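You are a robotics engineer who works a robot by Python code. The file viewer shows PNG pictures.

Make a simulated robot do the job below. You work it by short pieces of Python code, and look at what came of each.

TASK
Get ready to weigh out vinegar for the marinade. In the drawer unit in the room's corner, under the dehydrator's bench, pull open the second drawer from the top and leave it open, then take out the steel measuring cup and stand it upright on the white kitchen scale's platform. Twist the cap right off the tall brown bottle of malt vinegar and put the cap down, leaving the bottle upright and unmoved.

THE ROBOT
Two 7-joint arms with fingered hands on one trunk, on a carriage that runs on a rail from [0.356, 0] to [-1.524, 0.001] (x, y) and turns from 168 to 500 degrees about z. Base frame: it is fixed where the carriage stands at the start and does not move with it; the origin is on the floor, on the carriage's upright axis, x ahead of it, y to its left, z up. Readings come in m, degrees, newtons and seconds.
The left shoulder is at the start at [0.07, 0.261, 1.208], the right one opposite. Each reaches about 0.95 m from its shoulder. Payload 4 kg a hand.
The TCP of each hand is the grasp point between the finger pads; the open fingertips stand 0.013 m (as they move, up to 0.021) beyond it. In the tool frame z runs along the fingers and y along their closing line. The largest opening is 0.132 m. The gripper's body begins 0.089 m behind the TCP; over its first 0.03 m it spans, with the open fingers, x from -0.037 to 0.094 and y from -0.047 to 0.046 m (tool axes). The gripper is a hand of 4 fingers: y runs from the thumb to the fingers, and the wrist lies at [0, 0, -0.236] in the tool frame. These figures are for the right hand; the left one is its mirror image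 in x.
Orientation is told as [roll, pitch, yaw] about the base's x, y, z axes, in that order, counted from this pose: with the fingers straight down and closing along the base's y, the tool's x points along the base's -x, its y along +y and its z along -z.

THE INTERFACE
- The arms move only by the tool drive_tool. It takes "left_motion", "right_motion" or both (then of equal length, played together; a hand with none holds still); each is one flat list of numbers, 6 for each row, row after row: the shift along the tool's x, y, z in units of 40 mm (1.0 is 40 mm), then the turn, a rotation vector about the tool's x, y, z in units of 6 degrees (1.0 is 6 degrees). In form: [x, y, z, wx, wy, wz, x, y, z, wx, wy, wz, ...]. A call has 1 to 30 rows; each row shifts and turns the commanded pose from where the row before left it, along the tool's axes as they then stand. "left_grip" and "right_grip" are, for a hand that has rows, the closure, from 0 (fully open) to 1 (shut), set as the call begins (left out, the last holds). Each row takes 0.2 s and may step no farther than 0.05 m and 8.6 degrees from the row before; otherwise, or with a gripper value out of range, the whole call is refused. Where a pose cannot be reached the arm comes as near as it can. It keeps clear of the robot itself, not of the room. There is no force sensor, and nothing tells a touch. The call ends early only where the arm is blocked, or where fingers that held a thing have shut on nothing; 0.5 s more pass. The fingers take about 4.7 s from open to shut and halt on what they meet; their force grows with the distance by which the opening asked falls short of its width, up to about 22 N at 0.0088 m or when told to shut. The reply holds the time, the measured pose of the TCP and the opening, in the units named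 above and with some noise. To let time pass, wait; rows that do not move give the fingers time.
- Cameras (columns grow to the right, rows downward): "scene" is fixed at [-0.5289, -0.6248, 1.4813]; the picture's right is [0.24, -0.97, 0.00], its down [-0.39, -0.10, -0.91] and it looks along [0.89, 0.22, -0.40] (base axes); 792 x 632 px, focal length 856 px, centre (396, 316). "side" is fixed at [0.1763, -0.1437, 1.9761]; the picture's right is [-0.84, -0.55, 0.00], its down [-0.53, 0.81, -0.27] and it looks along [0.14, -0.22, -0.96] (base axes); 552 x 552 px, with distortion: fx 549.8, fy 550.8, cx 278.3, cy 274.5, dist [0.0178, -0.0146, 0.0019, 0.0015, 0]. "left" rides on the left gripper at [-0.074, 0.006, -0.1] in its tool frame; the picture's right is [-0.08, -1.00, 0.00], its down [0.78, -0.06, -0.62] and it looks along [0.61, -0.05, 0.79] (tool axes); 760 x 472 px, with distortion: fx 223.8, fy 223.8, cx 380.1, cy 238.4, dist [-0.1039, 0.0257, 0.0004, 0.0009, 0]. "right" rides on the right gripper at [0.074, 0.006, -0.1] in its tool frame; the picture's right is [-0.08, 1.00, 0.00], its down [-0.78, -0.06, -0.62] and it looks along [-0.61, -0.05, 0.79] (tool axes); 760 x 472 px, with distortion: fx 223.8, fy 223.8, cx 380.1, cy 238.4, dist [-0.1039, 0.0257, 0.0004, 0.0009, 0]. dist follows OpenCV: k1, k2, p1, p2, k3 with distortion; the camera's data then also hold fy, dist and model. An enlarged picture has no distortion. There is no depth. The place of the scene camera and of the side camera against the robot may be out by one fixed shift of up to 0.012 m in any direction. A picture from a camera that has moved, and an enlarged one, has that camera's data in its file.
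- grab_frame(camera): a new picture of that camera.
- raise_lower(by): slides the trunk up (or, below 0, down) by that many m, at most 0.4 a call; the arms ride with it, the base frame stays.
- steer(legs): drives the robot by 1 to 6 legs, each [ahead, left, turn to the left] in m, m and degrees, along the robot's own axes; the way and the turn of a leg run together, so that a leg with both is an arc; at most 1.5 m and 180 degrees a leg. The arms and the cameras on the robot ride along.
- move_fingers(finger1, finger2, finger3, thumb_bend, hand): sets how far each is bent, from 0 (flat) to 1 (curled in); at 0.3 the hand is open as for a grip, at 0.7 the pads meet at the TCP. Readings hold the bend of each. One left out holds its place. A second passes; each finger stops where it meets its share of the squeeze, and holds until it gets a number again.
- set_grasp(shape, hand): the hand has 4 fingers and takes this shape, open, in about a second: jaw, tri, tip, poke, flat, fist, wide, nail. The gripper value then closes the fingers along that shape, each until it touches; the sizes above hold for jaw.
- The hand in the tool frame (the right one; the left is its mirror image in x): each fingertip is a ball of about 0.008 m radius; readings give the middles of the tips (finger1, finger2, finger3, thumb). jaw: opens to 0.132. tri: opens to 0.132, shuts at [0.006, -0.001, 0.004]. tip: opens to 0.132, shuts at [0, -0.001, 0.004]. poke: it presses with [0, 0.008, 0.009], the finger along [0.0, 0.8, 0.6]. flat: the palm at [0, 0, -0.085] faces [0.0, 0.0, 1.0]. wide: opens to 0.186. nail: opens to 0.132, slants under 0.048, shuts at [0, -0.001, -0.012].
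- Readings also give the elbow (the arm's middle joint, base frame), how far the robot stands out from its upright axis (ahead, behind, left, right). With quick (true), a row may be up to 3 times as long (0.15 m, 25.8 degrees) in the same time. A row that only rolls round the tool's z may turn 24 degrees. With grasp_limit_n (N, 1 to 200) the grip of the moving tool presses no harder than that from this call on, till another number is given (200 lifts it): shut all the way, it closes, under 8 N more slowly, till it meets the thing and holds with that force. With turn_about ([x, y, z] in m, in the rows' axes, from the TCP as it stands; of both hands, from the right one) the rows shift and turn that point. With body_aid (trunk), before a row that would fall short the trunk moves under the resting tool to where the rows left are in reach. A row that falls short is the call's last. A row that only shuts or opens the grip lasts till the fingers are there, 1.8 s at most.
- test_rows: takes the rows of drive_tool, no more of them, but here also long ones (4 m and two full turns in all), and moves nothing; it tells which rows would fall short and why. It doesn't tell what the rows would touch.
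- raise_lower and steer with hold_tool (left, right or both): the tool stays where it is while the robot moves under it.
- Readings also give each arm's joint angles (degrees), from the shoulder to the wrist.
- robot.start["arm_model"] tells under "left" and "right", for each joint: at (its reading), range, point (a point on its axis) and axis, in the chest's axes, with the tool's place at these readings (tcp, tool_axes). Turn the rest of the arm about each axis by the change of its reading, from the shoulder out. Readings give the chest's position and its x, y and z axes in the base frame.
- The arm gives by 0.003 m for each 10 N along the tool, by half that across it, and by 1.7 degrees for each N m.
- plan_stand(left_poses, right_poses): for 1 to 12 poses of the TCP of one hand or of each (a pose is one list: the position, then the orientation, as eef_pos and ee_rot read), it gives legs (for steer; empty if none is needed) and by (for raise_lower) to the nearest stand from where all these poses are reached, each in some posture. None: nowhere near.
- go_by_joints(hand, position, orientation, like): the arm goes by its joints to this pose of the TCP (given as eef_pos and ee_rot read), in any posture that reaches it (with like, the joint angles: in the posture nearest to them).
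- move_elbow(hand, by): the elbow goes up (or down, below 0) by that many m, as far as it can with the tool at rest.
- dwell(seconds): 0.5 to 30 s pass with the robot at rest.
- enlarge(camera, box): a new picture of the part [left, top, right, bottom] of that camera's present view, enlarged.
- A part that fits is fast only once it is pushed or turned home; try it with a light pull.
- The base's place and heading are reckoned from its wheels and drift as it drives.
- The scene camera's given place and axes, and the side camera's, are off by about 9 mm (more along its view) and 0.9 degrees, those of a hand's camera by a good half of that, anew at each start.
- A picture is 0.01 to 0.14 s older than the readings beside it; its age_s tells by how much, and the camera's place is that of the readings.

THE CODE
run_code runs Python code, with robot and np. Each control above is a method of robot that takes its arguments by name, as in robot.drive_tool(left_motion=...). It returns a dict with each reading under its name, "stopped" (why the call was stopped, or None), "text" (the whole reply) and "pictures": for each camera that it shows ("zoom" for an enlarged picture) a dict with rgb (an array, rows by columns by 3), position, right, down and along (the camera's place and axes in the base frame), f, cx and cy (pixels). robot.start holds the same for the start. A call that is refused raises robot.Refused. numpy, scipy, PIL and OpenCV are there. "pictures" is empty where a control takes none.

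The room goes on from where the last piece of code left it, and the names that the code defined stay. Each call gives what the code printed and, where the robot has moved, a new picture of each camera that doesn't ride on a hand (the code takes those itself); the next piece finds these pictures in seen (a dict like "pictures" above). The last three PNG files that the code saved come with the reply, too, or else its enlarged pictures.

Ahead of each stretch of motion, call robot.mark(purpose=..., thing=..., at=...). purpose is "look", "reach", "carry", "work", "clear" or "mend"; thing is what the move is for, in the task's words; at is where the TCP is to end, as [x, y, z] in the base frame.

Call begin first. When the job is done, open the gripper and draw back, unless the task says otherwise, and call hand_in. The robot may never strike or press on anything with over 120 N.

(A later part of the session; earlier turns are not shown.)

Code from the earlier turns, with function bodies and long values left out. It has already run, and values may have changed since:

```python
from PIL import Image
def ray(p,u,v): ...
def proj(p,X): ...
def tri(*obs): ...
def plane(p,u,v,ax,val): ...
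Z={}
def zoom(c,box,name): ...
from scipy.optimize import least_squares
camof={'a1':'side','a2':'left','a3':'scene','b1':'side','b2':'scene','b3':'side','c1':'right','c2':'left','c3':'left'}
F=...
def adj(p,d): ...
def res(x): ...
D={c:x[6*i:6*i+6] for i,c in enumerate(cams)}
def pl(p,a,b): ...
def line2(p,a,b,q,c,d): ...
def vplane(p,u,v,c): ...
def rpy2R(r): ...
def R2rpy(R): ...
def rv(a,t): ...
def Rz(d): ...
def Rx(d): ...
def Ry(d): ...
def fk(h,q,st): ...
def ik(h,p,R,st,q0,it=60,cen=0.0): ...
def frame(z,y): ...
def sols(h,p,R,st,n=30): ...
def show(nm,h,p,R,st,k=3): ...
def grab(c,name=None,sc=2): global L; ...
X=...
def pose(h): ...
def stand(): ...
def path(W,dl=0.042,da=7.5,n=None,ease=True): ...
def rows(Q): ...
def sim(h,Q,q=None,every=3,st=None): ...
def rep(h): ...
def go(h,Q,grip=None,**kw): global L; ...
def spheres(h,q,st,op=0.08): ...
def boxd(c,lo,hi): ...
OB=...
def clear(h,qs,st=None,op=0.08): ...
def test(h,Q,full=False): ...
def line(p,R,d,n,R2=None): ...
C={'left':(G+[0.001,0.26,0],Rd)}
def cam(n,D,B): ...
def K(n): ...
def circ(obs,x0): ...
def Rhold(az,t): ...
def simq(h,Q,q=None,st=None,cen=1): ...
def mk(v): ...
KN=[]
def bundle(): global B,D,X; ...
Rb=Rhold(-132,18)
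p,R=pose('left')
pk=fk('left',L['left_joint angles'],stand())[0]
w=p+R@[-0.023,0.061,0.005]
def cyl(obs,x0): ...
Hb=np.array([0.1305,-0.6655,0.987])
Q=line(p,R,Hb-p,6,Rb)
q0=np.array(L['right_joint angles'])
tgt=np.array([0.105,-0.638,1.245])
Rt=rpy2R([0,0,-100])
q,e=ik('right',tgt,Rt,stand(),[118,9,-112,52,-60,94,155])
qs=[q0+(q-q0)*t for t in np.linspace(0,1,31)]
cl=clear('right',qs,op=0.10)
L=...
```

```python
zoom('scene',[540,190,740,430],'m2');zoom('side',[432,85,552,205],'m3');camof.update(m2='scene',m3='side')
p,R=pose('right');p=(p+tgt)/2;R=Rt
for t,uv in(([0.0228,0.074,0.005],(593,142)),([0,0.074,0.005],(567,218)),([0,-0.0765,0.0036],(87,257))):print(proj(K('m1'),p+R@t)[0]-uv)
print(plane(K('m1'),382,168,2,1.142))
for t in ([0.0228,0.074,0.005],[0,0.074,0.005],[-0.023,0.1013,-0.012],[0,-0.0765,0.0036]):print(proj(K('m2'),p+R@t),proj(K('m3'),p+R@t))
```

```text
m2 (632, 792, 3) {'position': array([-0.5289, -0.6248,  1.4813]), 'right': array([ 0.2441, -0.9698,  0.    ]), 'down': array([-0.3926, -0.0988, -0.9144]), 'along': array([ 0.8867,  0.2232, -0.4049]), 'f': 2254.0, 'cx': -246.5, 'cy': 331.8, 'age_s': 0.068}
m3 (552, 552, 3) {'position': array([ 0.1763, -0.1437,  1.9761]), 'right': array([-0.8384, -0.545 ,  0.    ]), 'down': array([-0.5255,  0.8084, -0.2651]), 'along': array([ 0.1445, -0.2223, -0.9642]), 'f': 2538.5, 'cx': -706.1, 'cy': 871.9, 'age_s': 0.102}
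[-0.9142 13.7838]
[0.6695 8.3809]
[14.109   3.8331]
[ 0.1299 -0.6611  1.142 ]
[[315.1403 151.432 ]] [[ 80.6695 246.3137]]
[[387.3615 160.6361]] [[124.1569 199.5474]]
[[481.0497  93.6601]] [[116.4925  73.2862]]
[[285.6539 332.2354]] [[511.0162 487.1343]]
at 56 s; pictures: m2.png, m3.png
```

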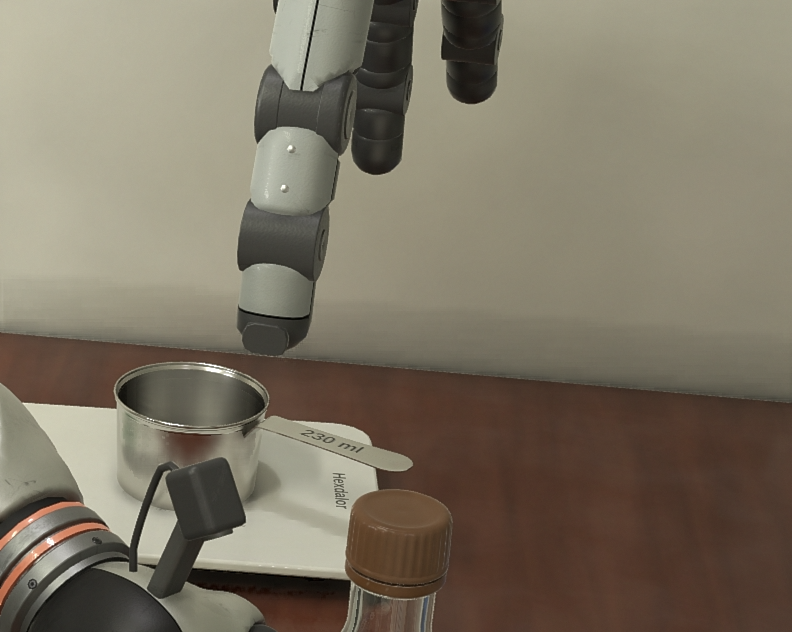

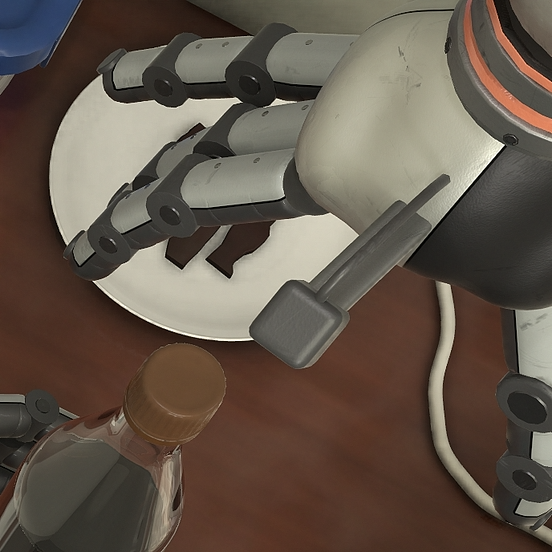

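```python
T1,T2,T3,TT=[p+R@np.array(t) for t in([0.0228,0.074,0.005],[0,0.074,0.005],[-0.023,0.1013,-0.012],[0,-0.0765,0.0036])]
print(tri((K('m2'),471,79),(K('m3'),124,82))[0]-T3,tri((K('m2'),274,318),(K('m3'),521,502))[0]-TT)
pL=np.array([0.183,-0.604,1.0148]);RL=rpy2R([-0.1,-72.3,-131.7])
KN+=[('m2',T2,(377,150),3),('m2',T3,(471,79),3),('m2',TT,(274,318),4),('m3',T1,(92,260),3),('m3',T3,(124,82),3),('m3',TT,(521,502),3),
 ('m1',T1,(593,142),5),('m1',T2,(567,218),5),('m1',TT,(87,257),5),('k1',pL+RL@[0,-0.0624,0.0035],(143,300),3),('k2',pL+RL@[0,-0.0624,0.0035],(208,474),3),('k2',pL+RL@[-0.023,0.061,0.005],(147,218),3)]
F['cap']=[('b1',262,208),('b2',706,386),('m1',382,168)]
F['hex'].append(('l9',431,63.5));F['corner'].append(('l9',87,175.5))
bundle()
c=X['cap'][:2]
for uv in [(444,54),(394,103),(486,108),(398,117)]:print(uv,vplane(K('k3'),*uv,c))
```

```text
[-0.0036  0.0045  0.0052] [-0.0038  0.0044  0.0045]
54.57494318263714 {'scene': array([ 0.0082,  0.0048,  0.0073,  0.0063, -0.0107,  0.0098]), 'side': array([ 0.0027, -0.0067,  0.0063, -0.0002, -0.0045,  0.0079]), 'left': array([ 0.008 ,  0.001 ,  0.0054, -0.006 ,  0.0012, -0.0119]), 'right': array([-0.0005,  0.0077,  0.0032,  0.0062, -0.0111,  0.0076])} [-0.0049 -0.0003  0.0008]
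T [ 0.5031 -0.4881  0.9205] [0.1, 0.7, 0.7, 0.7, 0.6]
d_far_px [ 0.5893 -0.4938  0.9192] [2.6, 0.3, 1.6, 1.2]
d_far_mx [ 0.529  -0.4987  0.9198] [0.8, 0.2, 0.8, 1.0]
d_near_mx [ 0.5269 -0.4748  0.9197] [1.5, 0.5, 1.3, 0.7]
d_near_px [ 0.5869 -0.4702  0.9194] [0.4, 0.0, 0.5, 1.1]
spot [ 0.6109 -0.5543  0.9189] [0.3, 0.5, 0.2]
corner [ 0.781  -0.439   0.9001] [0.8, 2.0, 0.9, 1.1]
cap [ 0.1314 -0.6682  1.137 ] [2.8, 0.6, 2.4]
h4m [ 0.4446 -0.4774  0.3819] [0.7, 0.8, 1.6, 1.5]
h4p [ 0.607  -0.4763  0.3812] [0.4, 0.4]
h3m [ 0.4442 -0.4773  0.5069] [0.2, 0.3]
h3p [ 0.6064 -0.4768  0.5057] [1.0, 0.9, 2.2]
hex [ 0.5712 -0.6597  0.9189] [0.1, 0.4, 0.4, 0.8]
h2p [ 0.6066 -0.4779  0.6507] [0.2, 0.2]
h2m [ 0.4457 -0.4763  0.6511] [0.6, 0.9]
h1m [ 0.4447 -0.4769  0.7962] [0.9, 1.3]
inner_px [ 0.7185 -0.1324  0.6916] [0.3, 0.5]
inner_mx [ 0.3354 -0.1311  0.6902] [1.1, 4.1]
front_px [ 0.7567 -0.1054  0.7245] [1.3, 3.0]
floor_px [ 0.7164 -0.134   0.6174] [0.8, 1.6]
loop [ 0.6613 -0.2411  0.6277] [0.1, 0.1]
cupc [ 0.395  -0.337   0.6169] [0.2, 0.7]
hole [ 0.4866 -0.2237  0.6305] [0.0, 0.1]
hc1 [ 0.4037 -0.3814  0.6653] [1.0, 4.7]
hc2 [ 0.387  -0.3818  0.665 ] [0.5, 1.8]
[('h2', [1.5, -0.6]), ('h2', [2.8, 0.3]), ('h2', [1.0, -1.2]), ('h1', [-1.5, 2.1]), ('h1', [1.2, 0.9]), ('h1', [-1.7, 2.7]), ('h1', [4.1, 1.1]), ('g4', [-0.0, 2.2]), ('g4', [-1.8, 1.8]), ('m2', [0.8, -0.1]), ('m2', [0.8, 3.7]), ('m2', [-2.0, 0.3]), ('m3', [-1.6, -4.8]), ('m3', [3.1, -0.7]), ('m3', [0.7, -2.9]), ('m1', [-0.9, 1.3]), ('m1', [0.3, -0.8]), ('m1', [2.8, -3.4]), ('k1', [-1.4, -0.4]), ('k2', [-3.4, 3.8]), ('k2', [-2.1, 0.3])]
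(444, 54) (-0.0001, 1.1371)
(394, 103) (-0.0155, 1.1147)
(486, 108) (0.0164, 1.1177)
(398, 117) (-0.0135, 1.1092)
at 56 s; pictures: none, as the robot has not moved
```

```python
print('left cam top',tri((K('k3'),270,25),(K('k4'),178,262)),'cable',tri((K('k3'),234,15),(K('k4'),143,275)))
CAP=np.array([0.1315,-0.6682,1.131]);OFF=np.array([0.0065,-0.001,0]);Rcap=rpy2R([0,0,-120])
Gr=CAP-Rcap@OFF
Q=path([(p,R),(Gr+[0,0,0.035],Rcap),(Gr,Rcap)],dl=0.014)
qs,E=simq('right',Q);print(len(Q),E,qs[-1].round(0),qs[:,6].max());r=test('right',Q)
if 'every row' in r['text']:
    go('right',Q,grip=0.62);C['right']=Q[-1]
    zoom('scene',[540,290,740,450],'n1');zoom('right',[270,130,510,330],'n2');zoom('side',[410,100,552,242],'n3');camof.update(n1='scene',n2='right',n3='side')
```

```text
left cam top (array([ 0.1951, -0.6039,  1.1093]), [0.0003, 0.0003]) cable (array([ 0.2045, -0.5899,  1.108 ]), [0.0008, 0.0008])
12 7.934473652158946e-06 [ 103.    2. -113.   41.  -64.   86.  168.] 168.18512011393346
every row is in reach
t 58.9 stopped None right [0.1286, -0.6728, 1.1318] [-0.1, 0.2, -120.1] w 0.049 
 q [103.8, 2.3, -115.2, 41.5, -62.4, 84.9, 168.2] elbow [-0.1421, -0.4811, 1.3839] chest [0.0001, -0.0008, 1.3078] 
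 bend [0.55, 0.55, 0.02, 0.55] tips [[0.0232, 0.0336, 0.0048], [0.0005, 0.033, 0.005], [-0.0231, 0.1012, -0.0106], [0.0012, -0.0346, 0.0042]]
 err [-0.0005  0.0015  0.0008] 0.24
n1 (632, 792, 3) {'position': array([-0.5289, -0.6248,  1.4813]), 'right': array([ 0.2441, -0.9698,  0.    ]), 'down': array([-0.3926, -0.0988, -0.9144]), 'along': array([ 0.8867,  0.2232, -0.4049]), 'f': 3381.0, 'cx': -567.8, 'cy': 102.7, 'age_s': 0.06}
n2 (473, 760, 3) {'position': array([ 0.1732, -0.6121,  1.2313]), 'right': array([ 0.8229, -0.5681, -0.0011]), 'down': array([-0.4464, -0.6478,  0.6173]), 'along': array([-0.3515, -0.5075, -0.7867]), 'f': 501.3, 'cx': 355.8, 'cy': 257.1, 'age_s': 0.034}
n3 (552, 552, 3) {'position': array([ 0.1763, -0.1437,  1.9761]), 'right': array([-0.8384, -0.545 ,  0.    ]), 'down': array([-0.5255,  0.8084, -0.2651]), 'along': array([ 0.1445, -0.2223, -0.9642]), 'f': 2144.1, 'cx': -510.9, 'cy': 678.5, 'age_s': 0.094}
at 59 s; pictures: scene, side, n1.png, n2.png, n3.png
```

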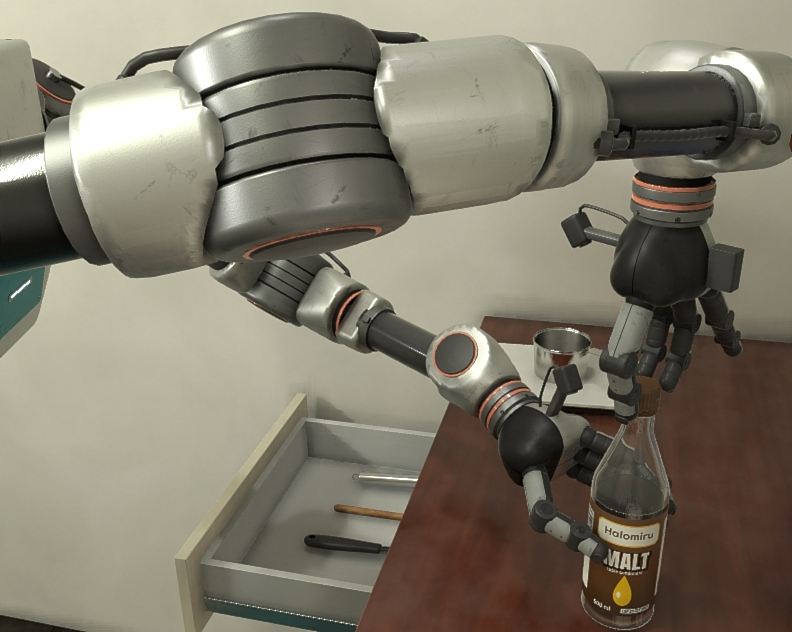

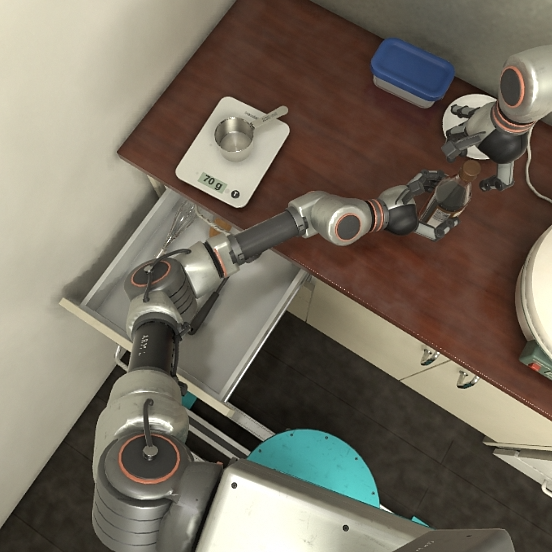

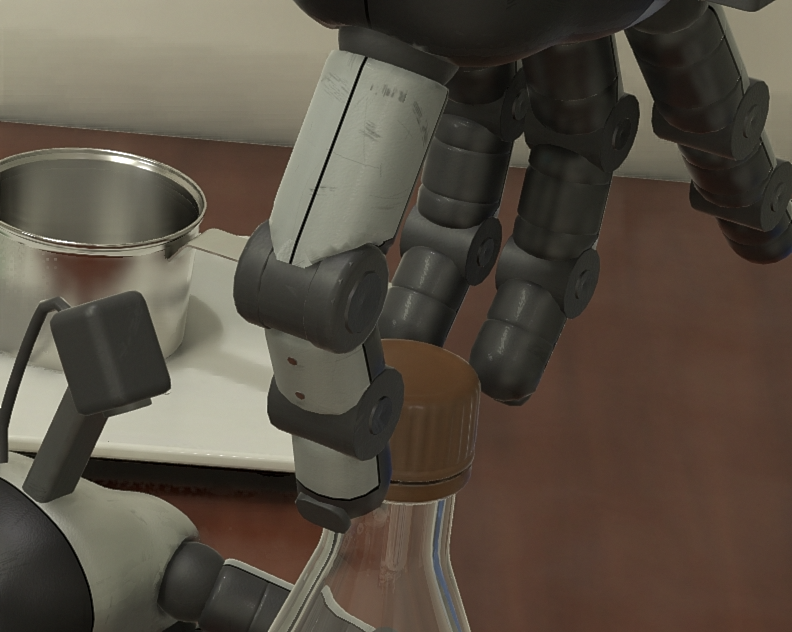

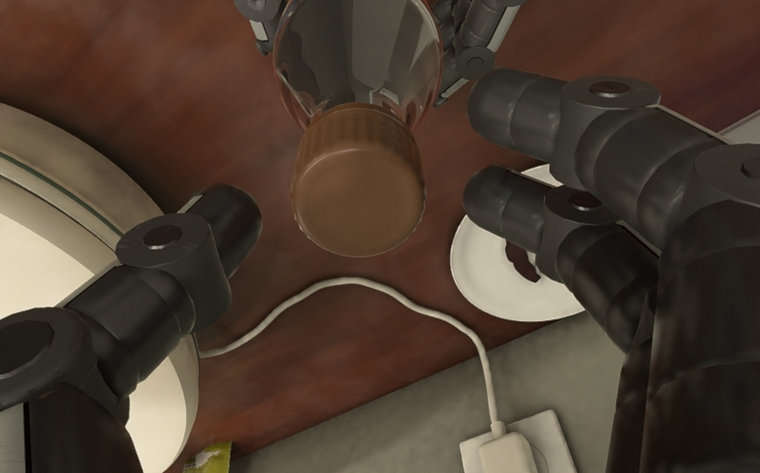

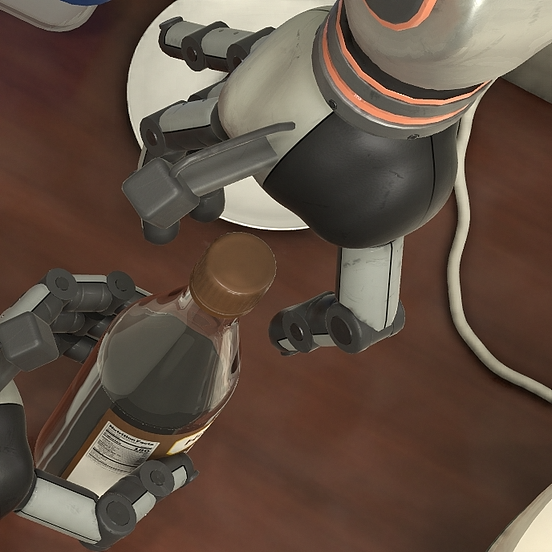

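```python
f2_=tri((K('n1'),507,367),(K('n2'),493,197),(K('n3'),205,203));th=tri((K('n1'),343,482),(K('n2'),230,215),(K('n3'),290,330));cp=tri((K('n2'),359,202),(K('n3'),241,263),(K('b2'),706,386))
print(f2_,th,cp)
mid=(f2_[0]+th[0])/2;rel=Rcap.T@(cp[0]-mid)+[0.0005,-0.001,0.0045];print('cap top in tool',rel)
if abs(rel[0]-0.0065)<0.002 and abs(rel[1])<0.003 and abs(rel[2]+0.006)<0.003:
    L=robot.drive_tool(right_motion=[0]*6,right_grip=1.0,grasp_limit_n=200);rep('right');rep('left')
    zoom('scene',[500,360,760,632],'o1');zoom('right',[270,130,510,330],'o2');zoom('side',[410,100,552,242],'o3');camof.update(o1='scene',o2='right',o3='side')
```

```text
(array([ 0.1579, -0.6909,  1.1266]), [0.0003, 0.001, 0.0013]) (array([ 0.1   , -0.6574,  1.1259]), [0.0005, 0.0012, 0.0016]) (array([ 0.1327, -0.6683,  1.136 ]), [0.0013, 0.0014, 0.0002])
cap top in tool [ 0.0074 -0.0007 -0.0052]
t 61.2 stopped None right [0.1284, -0.6728, 1.1313] [-0.1, 0.0, -120.1] w 0.0226 
 q [103.8, 2.3, -115.2, 41.6, -62.4, 84.8, 168.3] elbow [-0.1421, -0.4811, 1.3839] chest [0.0001, -0.0008, 1.3078] 
 bend [0.67, 0.63, 0.15, 0.62] tips [[0.0237, 0.0132, 0.0053], [-0.0006, 0.02, 0.0052], [-0.0229, 0.088, -0.0013], [0.0001, -0.021, 0.0025]]
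t 61.2 stopped None left [0.1287, -0.6663, 0.9878] [0.4, -71.8, -132.4] w 0.0573 
 q [43.6, 25.8, -61.3, 77.0, -87.1, 17.8, -136.2] elbow [0.462, -0.22, 1.0668] chest [0.0001, -0.0008, 1.3078] 
 bend [0.51, 0.5, 0.5, 0.55] tips [[-0.0232, 0.0404, 0.0053], [0.0007, 0.0407, 0.0057], [0.0227, 0.0415, 0.0052], [0.0006, -0.0339, 0.0027]]
o1 (632, 792, 3) {'position': array([-0.5289, -0.6248,  1.4813]), 'right': array([ 0.2441, -0.9698,  0.    ]), 'down': array([-0.3926, -0.0988, -0.9144]), 'along': array([ 0.8867,  0.2232, -0.4049]), 'f': 1988.8, 'cx': -128.1, 'cy': -102.2, 'age_s': 0.1}
o2 (473, 760, 3) {'position': array([ 0.1731, -0.6121,  1.2308]), 'right': array([ 0.8222, -0.5692, -0.0007]), 'down': array([-0.4475, -0.6472,  0.6173]), 'along': array([-0.3519, -0.5071, -0.7868]), 'f': 501.3, 'cx': 355.8, 'cy': 257.1, 'age_s': 0.041}
o3 (552, 552, 3) {'position': array([ 0.1763, -0.1437,  1.9761]), 'right': array([-0.8384, -0.545 ,  0.    ]), 'down': array([-0.5255,  0.8084, -0.2651]), 'along': array([ 0.1445, -0.2223, -0.9642]), 'f': 2144.1, 'cx': -510.9, 'cy': 678.5, 'age_s': 0.068}
at 61 s; pictures: scene, side, o1.png, o2.png, o3.png
```

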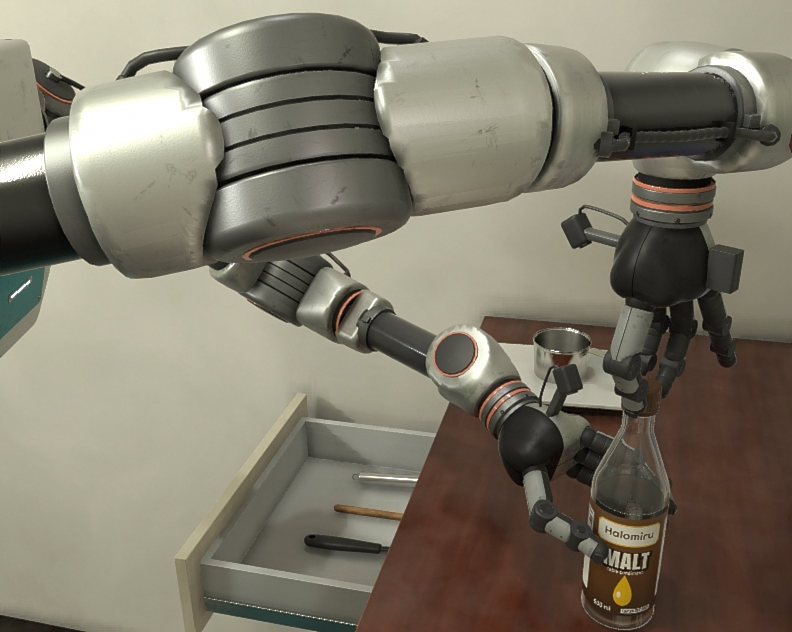

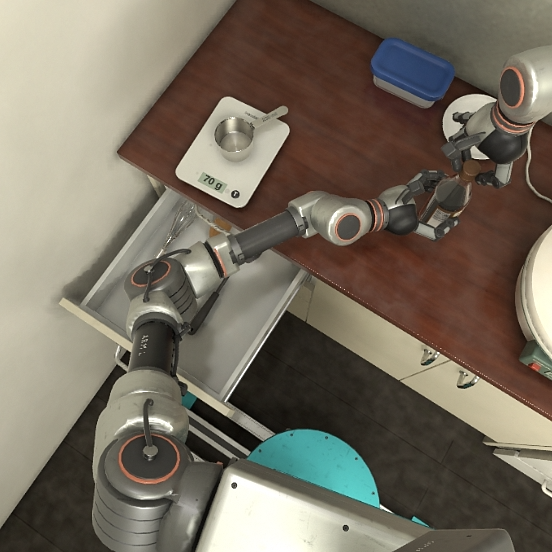

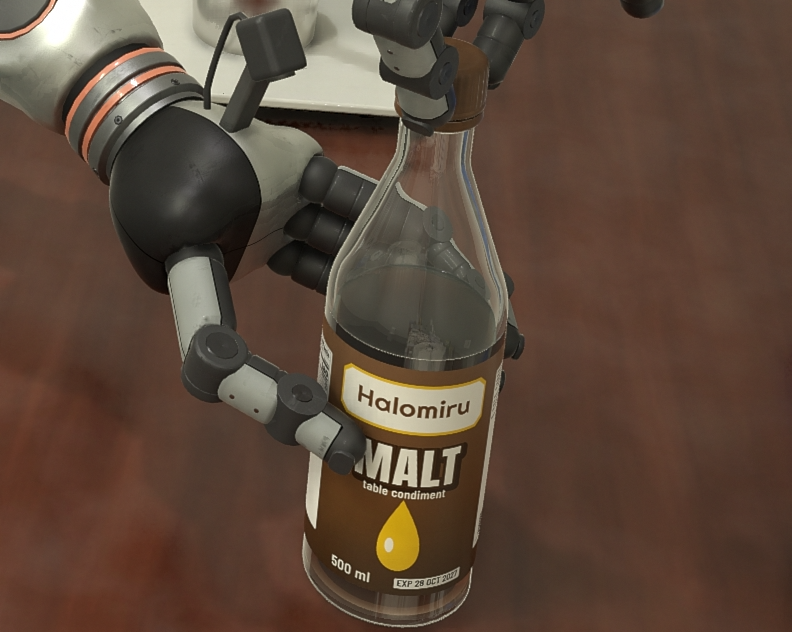

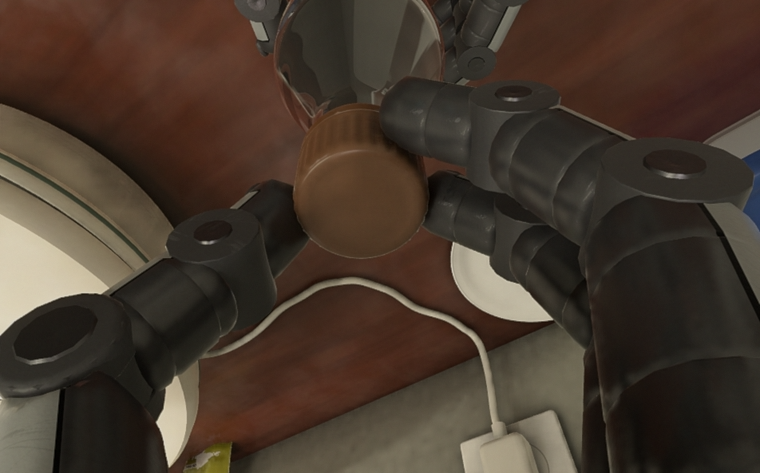

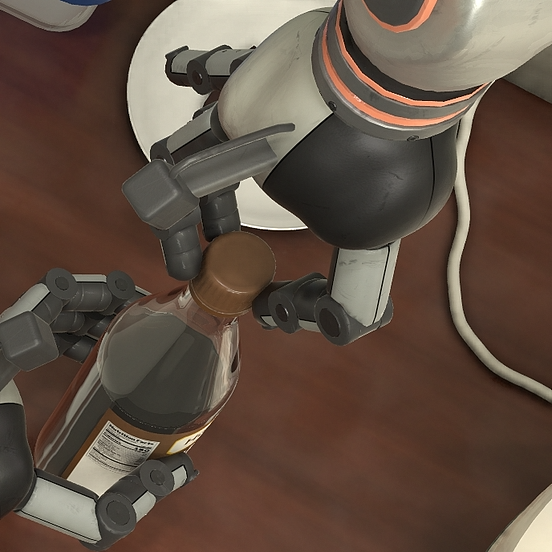

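```python
OFF=[0.0067,-0.0005,0.0]
def twist(steps,pitch=0.003):
    global L
    m=[]
    for a in steps:m+=[0,0,-pitch*a/360/0.04,0,0,-a/6]
    L=robot.drive_tool(right_motion=m,turn_about=OFF);rep('right');rep('left')
def look3(t):
    for c,b,i in(('scene',[500,340,760,632],'1'),('right',[270,130,510,330],'2'),('scene',[600,360,690,432],'3')):
        r=robot.enlarge(camera=c,box=b);Z[t+i]=r['pictures']['zoom'];camof[t+i]=c;Image.fromarray(Z[t+i]['rgb']).save(t+i+'.png')
print(robot.test_rows(right_motion=[0,0,0,0,0,-2.5]*22,turn_about=OFF)['text'])
robot.mark(purpose='work',thing='cap of the malt vinegar bottle',at=CAP.tolist())
twist([6,6,6,6]);look3('p')
```

```text
every row is in reach
right fingertips at the last pose, as now bent (base frame): [[0.153, -0.672, 1.127], [0.136, -0.689, 1.127], [0.15, -0.76, 1.133], [0.115, -0.654, 1.129]]
t 62.5 stopped None right [0.1324, -0.6742, 1.1327] [0.2, 0.0, -96.4] w 0.0229 
 q [103.0, 2.1, -113.4, 40.8, -64.1, 85.4, 144.7] elbow [-0.1389, -0.4793, 1.3806] chest [0.0001, -0.0004, 1.3078] 
 bend [0.66, 0.64, 0.18, 0.62] tips [[0.0237, 0.0132, 0.0053], [-0.0009, 0.0192, 0.0047], [-0.023, 0.0853, -0.0003], [0.0001, -0.021, 0.0025]]
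t 62.5 stopped None left [0.1291, -0.6659, 0.9879] [0.9, -71.9, -132.5] w 0.057 
 q [43.9, 26.1, -61.8, 77.3, -88.3, 17.2, -134.7] elbow [0.4624, -0.2227, 1.0692] chest [0.0001, -0.0004, 1.3078] 
 bend [0.51, 0.5, 0.5, 0.55] tips [[-0.023, 0.0389, 0.0045], [0.0007, 0.0407, 0.0057], [0.0226, 0.0399, 0.004], [0.0, -0.0349, 0.0043]]
at 62 s; pictures: scene, side, p1.png, p2.png, p3.png
```

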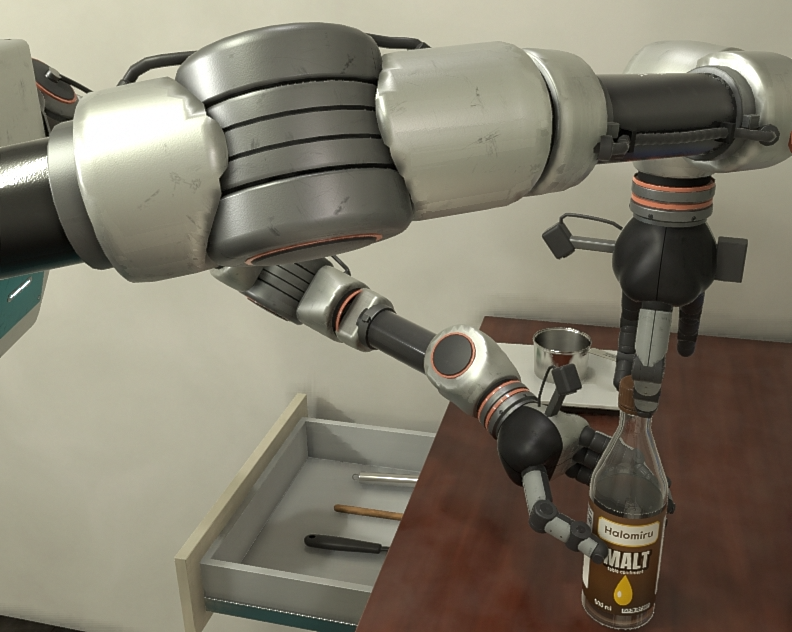

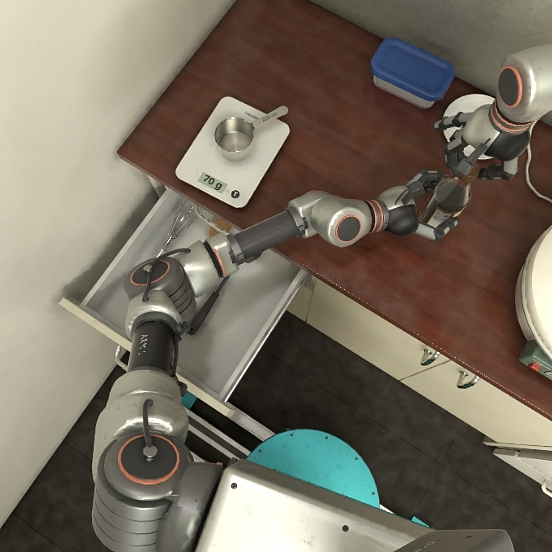

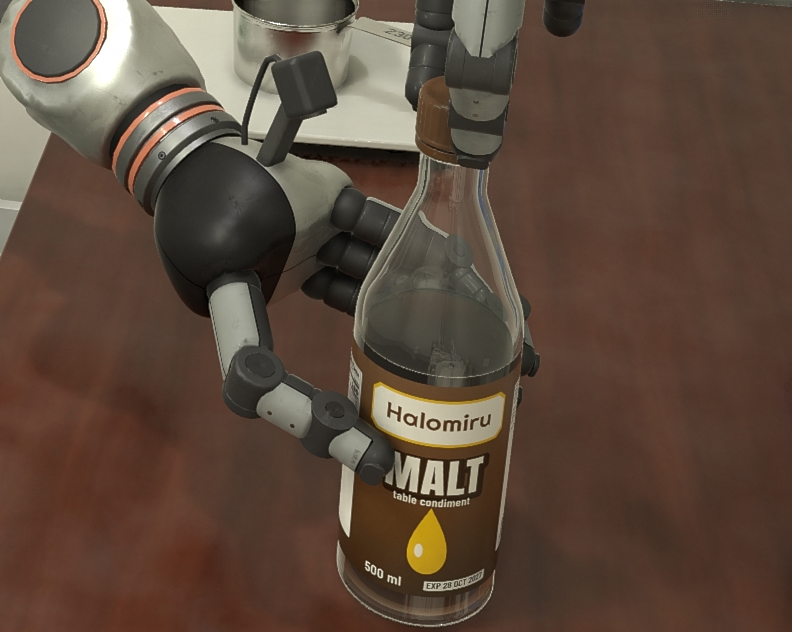

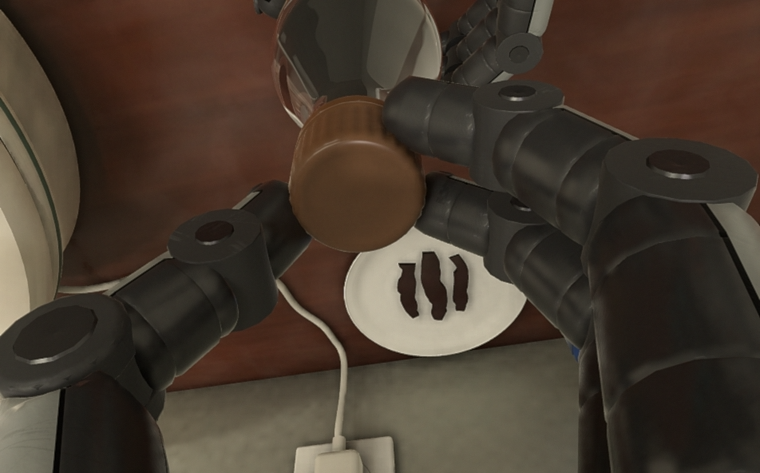

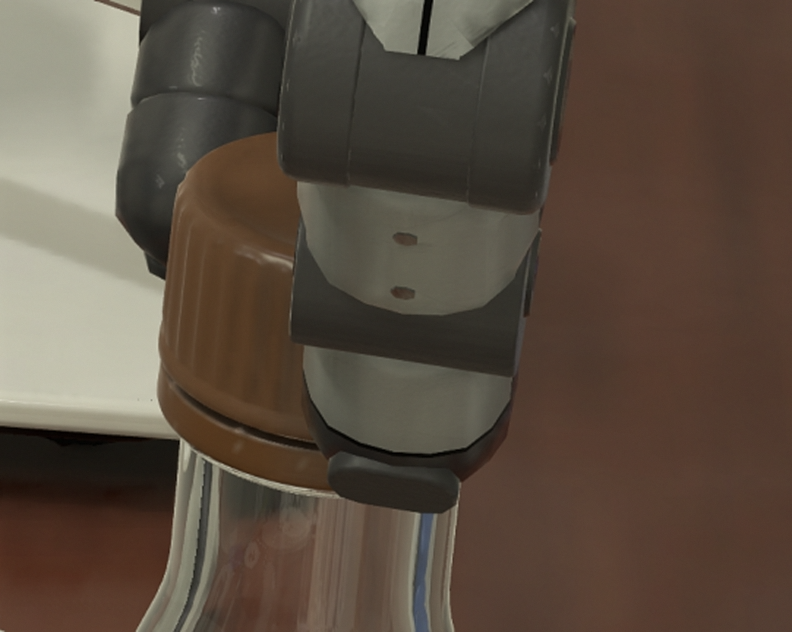

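```python
zoom('right',[340,150,420,240],'q1');camof['q1']='right'
def enh(a,box,sc):
    im=Image.fromarray(a).crop(box);im=im.resize((im.width*sc,im.height*sc),Image.BICUBIC);x=np.array(im).astype(float);return np.clip((x-30)*2.6,0,255).astype(np.uint8)
Image.fromarray(np.hstack([enh(Z[n]['rgb'],(275,85,445,270),3) for n in('n2','o2','p2')])).save('cmp.png')
zoom('side',[445,145,495,195],'q2')
```

```text
q1 (473, 760, 3) {'position': array([ 0.1458, -0.6009,  1.2315]), 'right': array([ 0.982 , -0.1885,  0.0032]), 'down': array([-0.1503, -0.7721,  0.6174]), 'along': array([-0.1139, -0.6068, -0.7866]), 'f': 1152.5, 'cx': 380.9, 'cy': 464.5, 'age_s': 0.045}
q2 (552, 552, 3) {'position': array([ 0.1763, -0.1437,  1.9761]), 'right': array([-0.8384, -0.545 ,  0.    ]), 'down': array([-0.5255,  0.8084, -0.2651]), 'along': array([ 0.1445, -0.2223, -0.9642]), 'f': 6089.8, 'cx': -1839.9, 'cy': 1430.2, 'age_s': 0.105}
at 62 s; pictures: q1.png, cmp.png, q2.png
```

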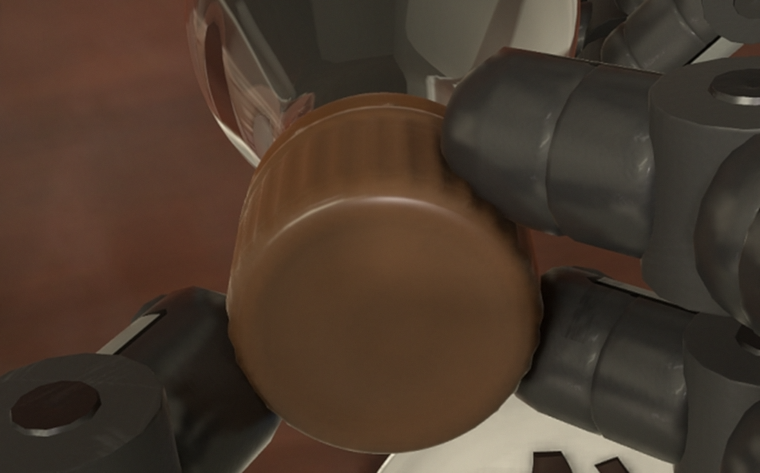

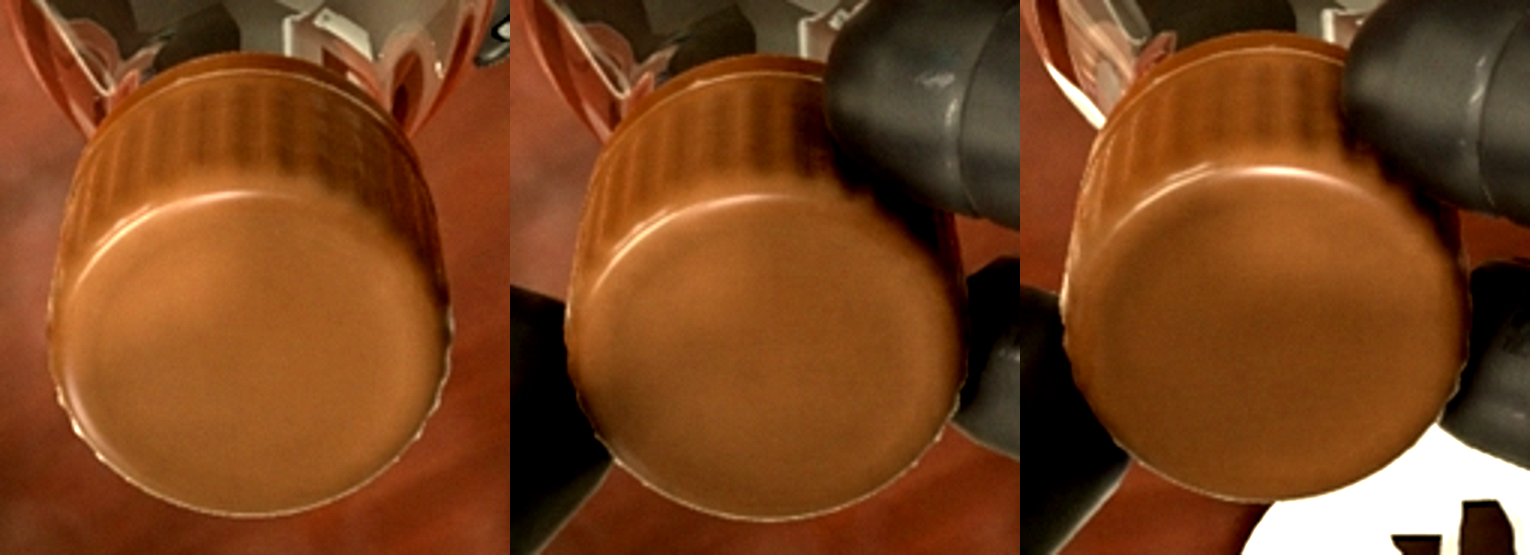

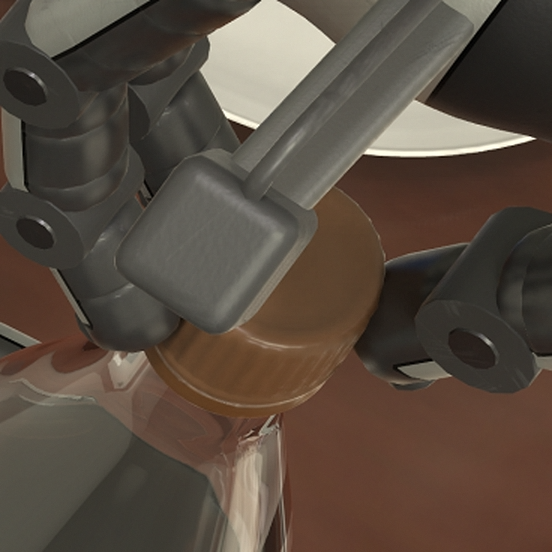

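```python
zoom('scene',[500,360,760,632],'q3');zoom('side',[370,120,510,260],'q4');camof.update(q3='scene',q4='side',q2='side')
def over(a,b,name):
    a=Z[a]['rgb'];b=Z[b]['rgb'];Image.fromarray(np.stack([a[...,1],b[...,1],b[...,1]],-1)).resize((a.shape[1]*2,a.shape[0]*2),Image.BICUBIC).save(name)
over('k3','q3','ov1.png');over('k4','q4','ov2.png')
def intool(n,u,v,z):
    q=dict(Z[n]);q.update(position=np.array([0.074,0.006,-0.1]),right=np.array([-0.0785,0.9969,0]),down=np.array([-0.7846,-0.0617,-0.6169]),along=np.array([-0.615,-0.0484,0.7871]));return plane(adj(q,D['right']),u,v,2,z)
print(intool('n2',359,202,-0.0055),intool('o2',361,204,-0.0055),intool('p2',357,196,-0.0055))
```

```text
q3 (632, 792, 3) {'position': array([-0.5289, -0.6248,  1.4813]), 'right': array([ 0.2441, -0.9698,  0.    ]), 'down': array([-0.3926, -0.0988, -0.9144]), 'along': array([ 0.8867,  0.2232, -0.4049]), 'f': 1988.8, 'cx': -128.1, 'cy': -102.2, 'age_s': 0.071}
q4 (552, 552, 3) {'position': array([ 0.1763, -0.1437,  1.9761]), 'right': array([-0.8384, -0.545 ,  0.    ]), 'down': array([-0.5255,  0.8084, -0.2651]), 'along': array([ 0.1445, -0.2223, -0.9642]), 'f': 2173.9, 'cx': -361.0, 'cy': 609.3, 'age_s': 0.105}
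[ 0.0071 -0.0002 -0.0055] [ 0.0065  0.0002 -0.0055] [ 0.0087 -0.0005 -0.0055]
at 62 s; pictures: q4.png, ov1.png, ov2.png
```

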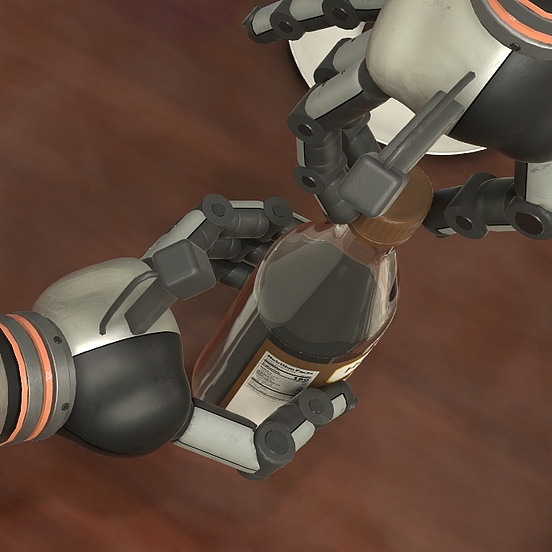

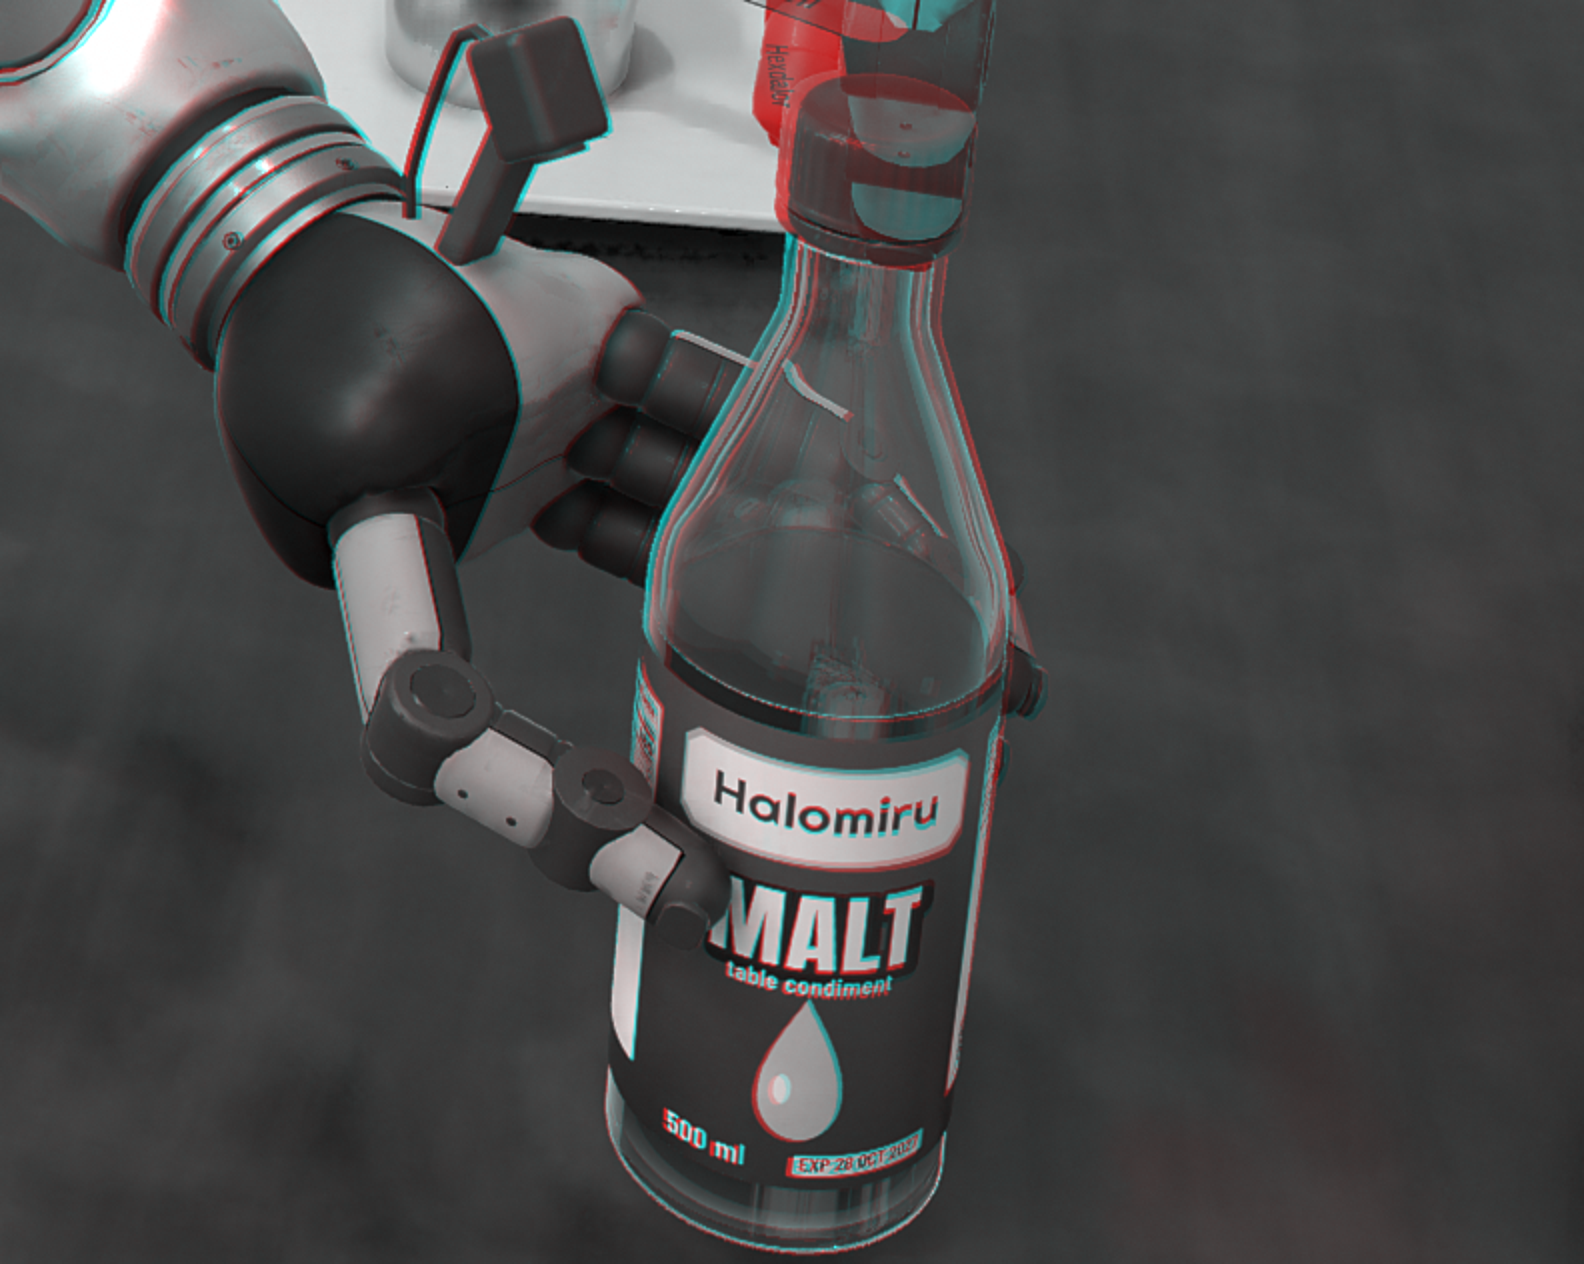

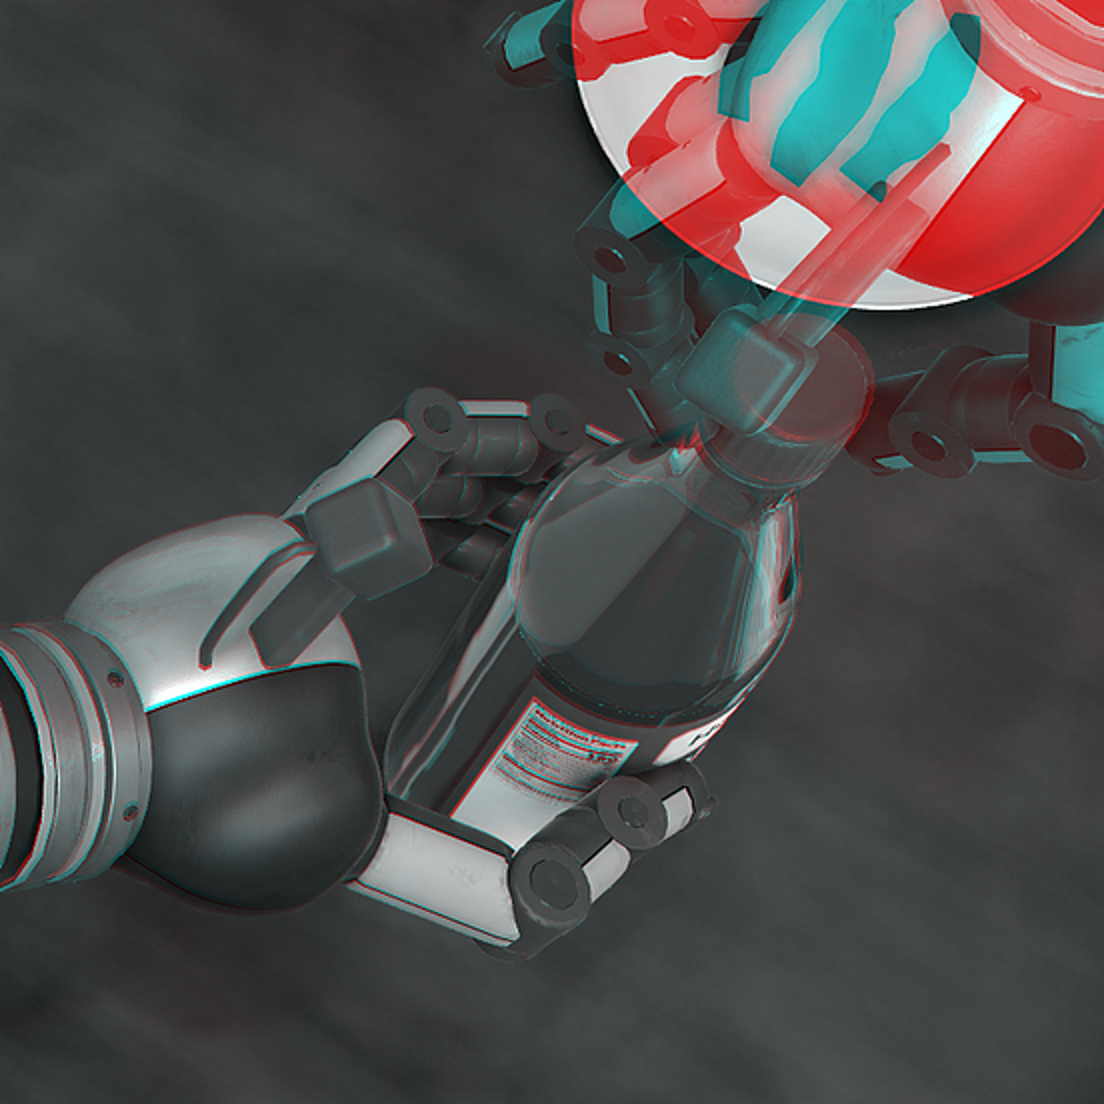

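```python
OFF=[0.0086,-0.0007,0.0]
def twist(steps,pitch=0.003,shift=(0,0,0)):
    global L
    m=[];sh=pose('right')[1].T@np.array(shift)/0.04
    for i,a in enumerate(steps):
        v=np.array([0,0,-pitch*a/360/0.04])+(sh if i==0 else 0);m+=v.tolist()+[0,0,-a/6]
    L=robot.drive_tool(right_motion=m,turn_about=OFF);rep('right');rep('left')
def look3(t):
    for c,b,i in(('scene',[500,360,760,632],'1'),('right',[340,150,420,240],'2'),('scene',[600,360,690,432],'3')):
        r=robot.enlarge(camera=c,box=b);Z[t+i]=r['pictures']['zoom'];camof[t+i]=c;Image.fromarray(Z[t+i]['rgb']).save(t+i+'.png')
    over('k3',t+'1',t+'1.png')
twist([95/12]*12,shift=(-0.0008,-0.002,0));look3('s')
over('q1','s2','s2.png')
```

```text
t 65.9 stopped None right [0.1403, -0.6671, 1.1344] [0.1, -0.2, -0.9] w 0.0228 
 q [101.2, 1.9, -107.3, 40.7, -69.7, 87.7, 50.9] elbow [-0.1363, -0.4809, 1.3705] chest [0.0003, -0.0009, 1.3078] 
 bend [0.66, 0.63, 0.27, 0.63] tips [[0.0237, 0.0132, 0.0053], [-0.0009, 0.0195, 0.0053], [-0.0232, 0.077, 0.0039], [0.0001, -0.021, 0.0025]]
t 65.9 stopped None left [0.1286, -0.6664, 0.9878] [0.6, -71.8, -132.6] w 0.0569 
 q [43.7, 25.9, -61.4, 77.0, -87.4, 17.8, -135.9] elbow [0.4618, -0.2218, 1.0665] chest [0.0003, -0.0009, 1.3078] 
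 bend [0.51, 0.5, 0.5, 0.55] tips [[-0.023, 0.0389, 0.0045], [0.0007, 0.0407, 0.0057], [0.0226, 0.0399, 0.004], [0.0, -0.0349, 0.0043]]
at 66 s; pictures: scene, side, s3.png, s1.png, s2.png
```

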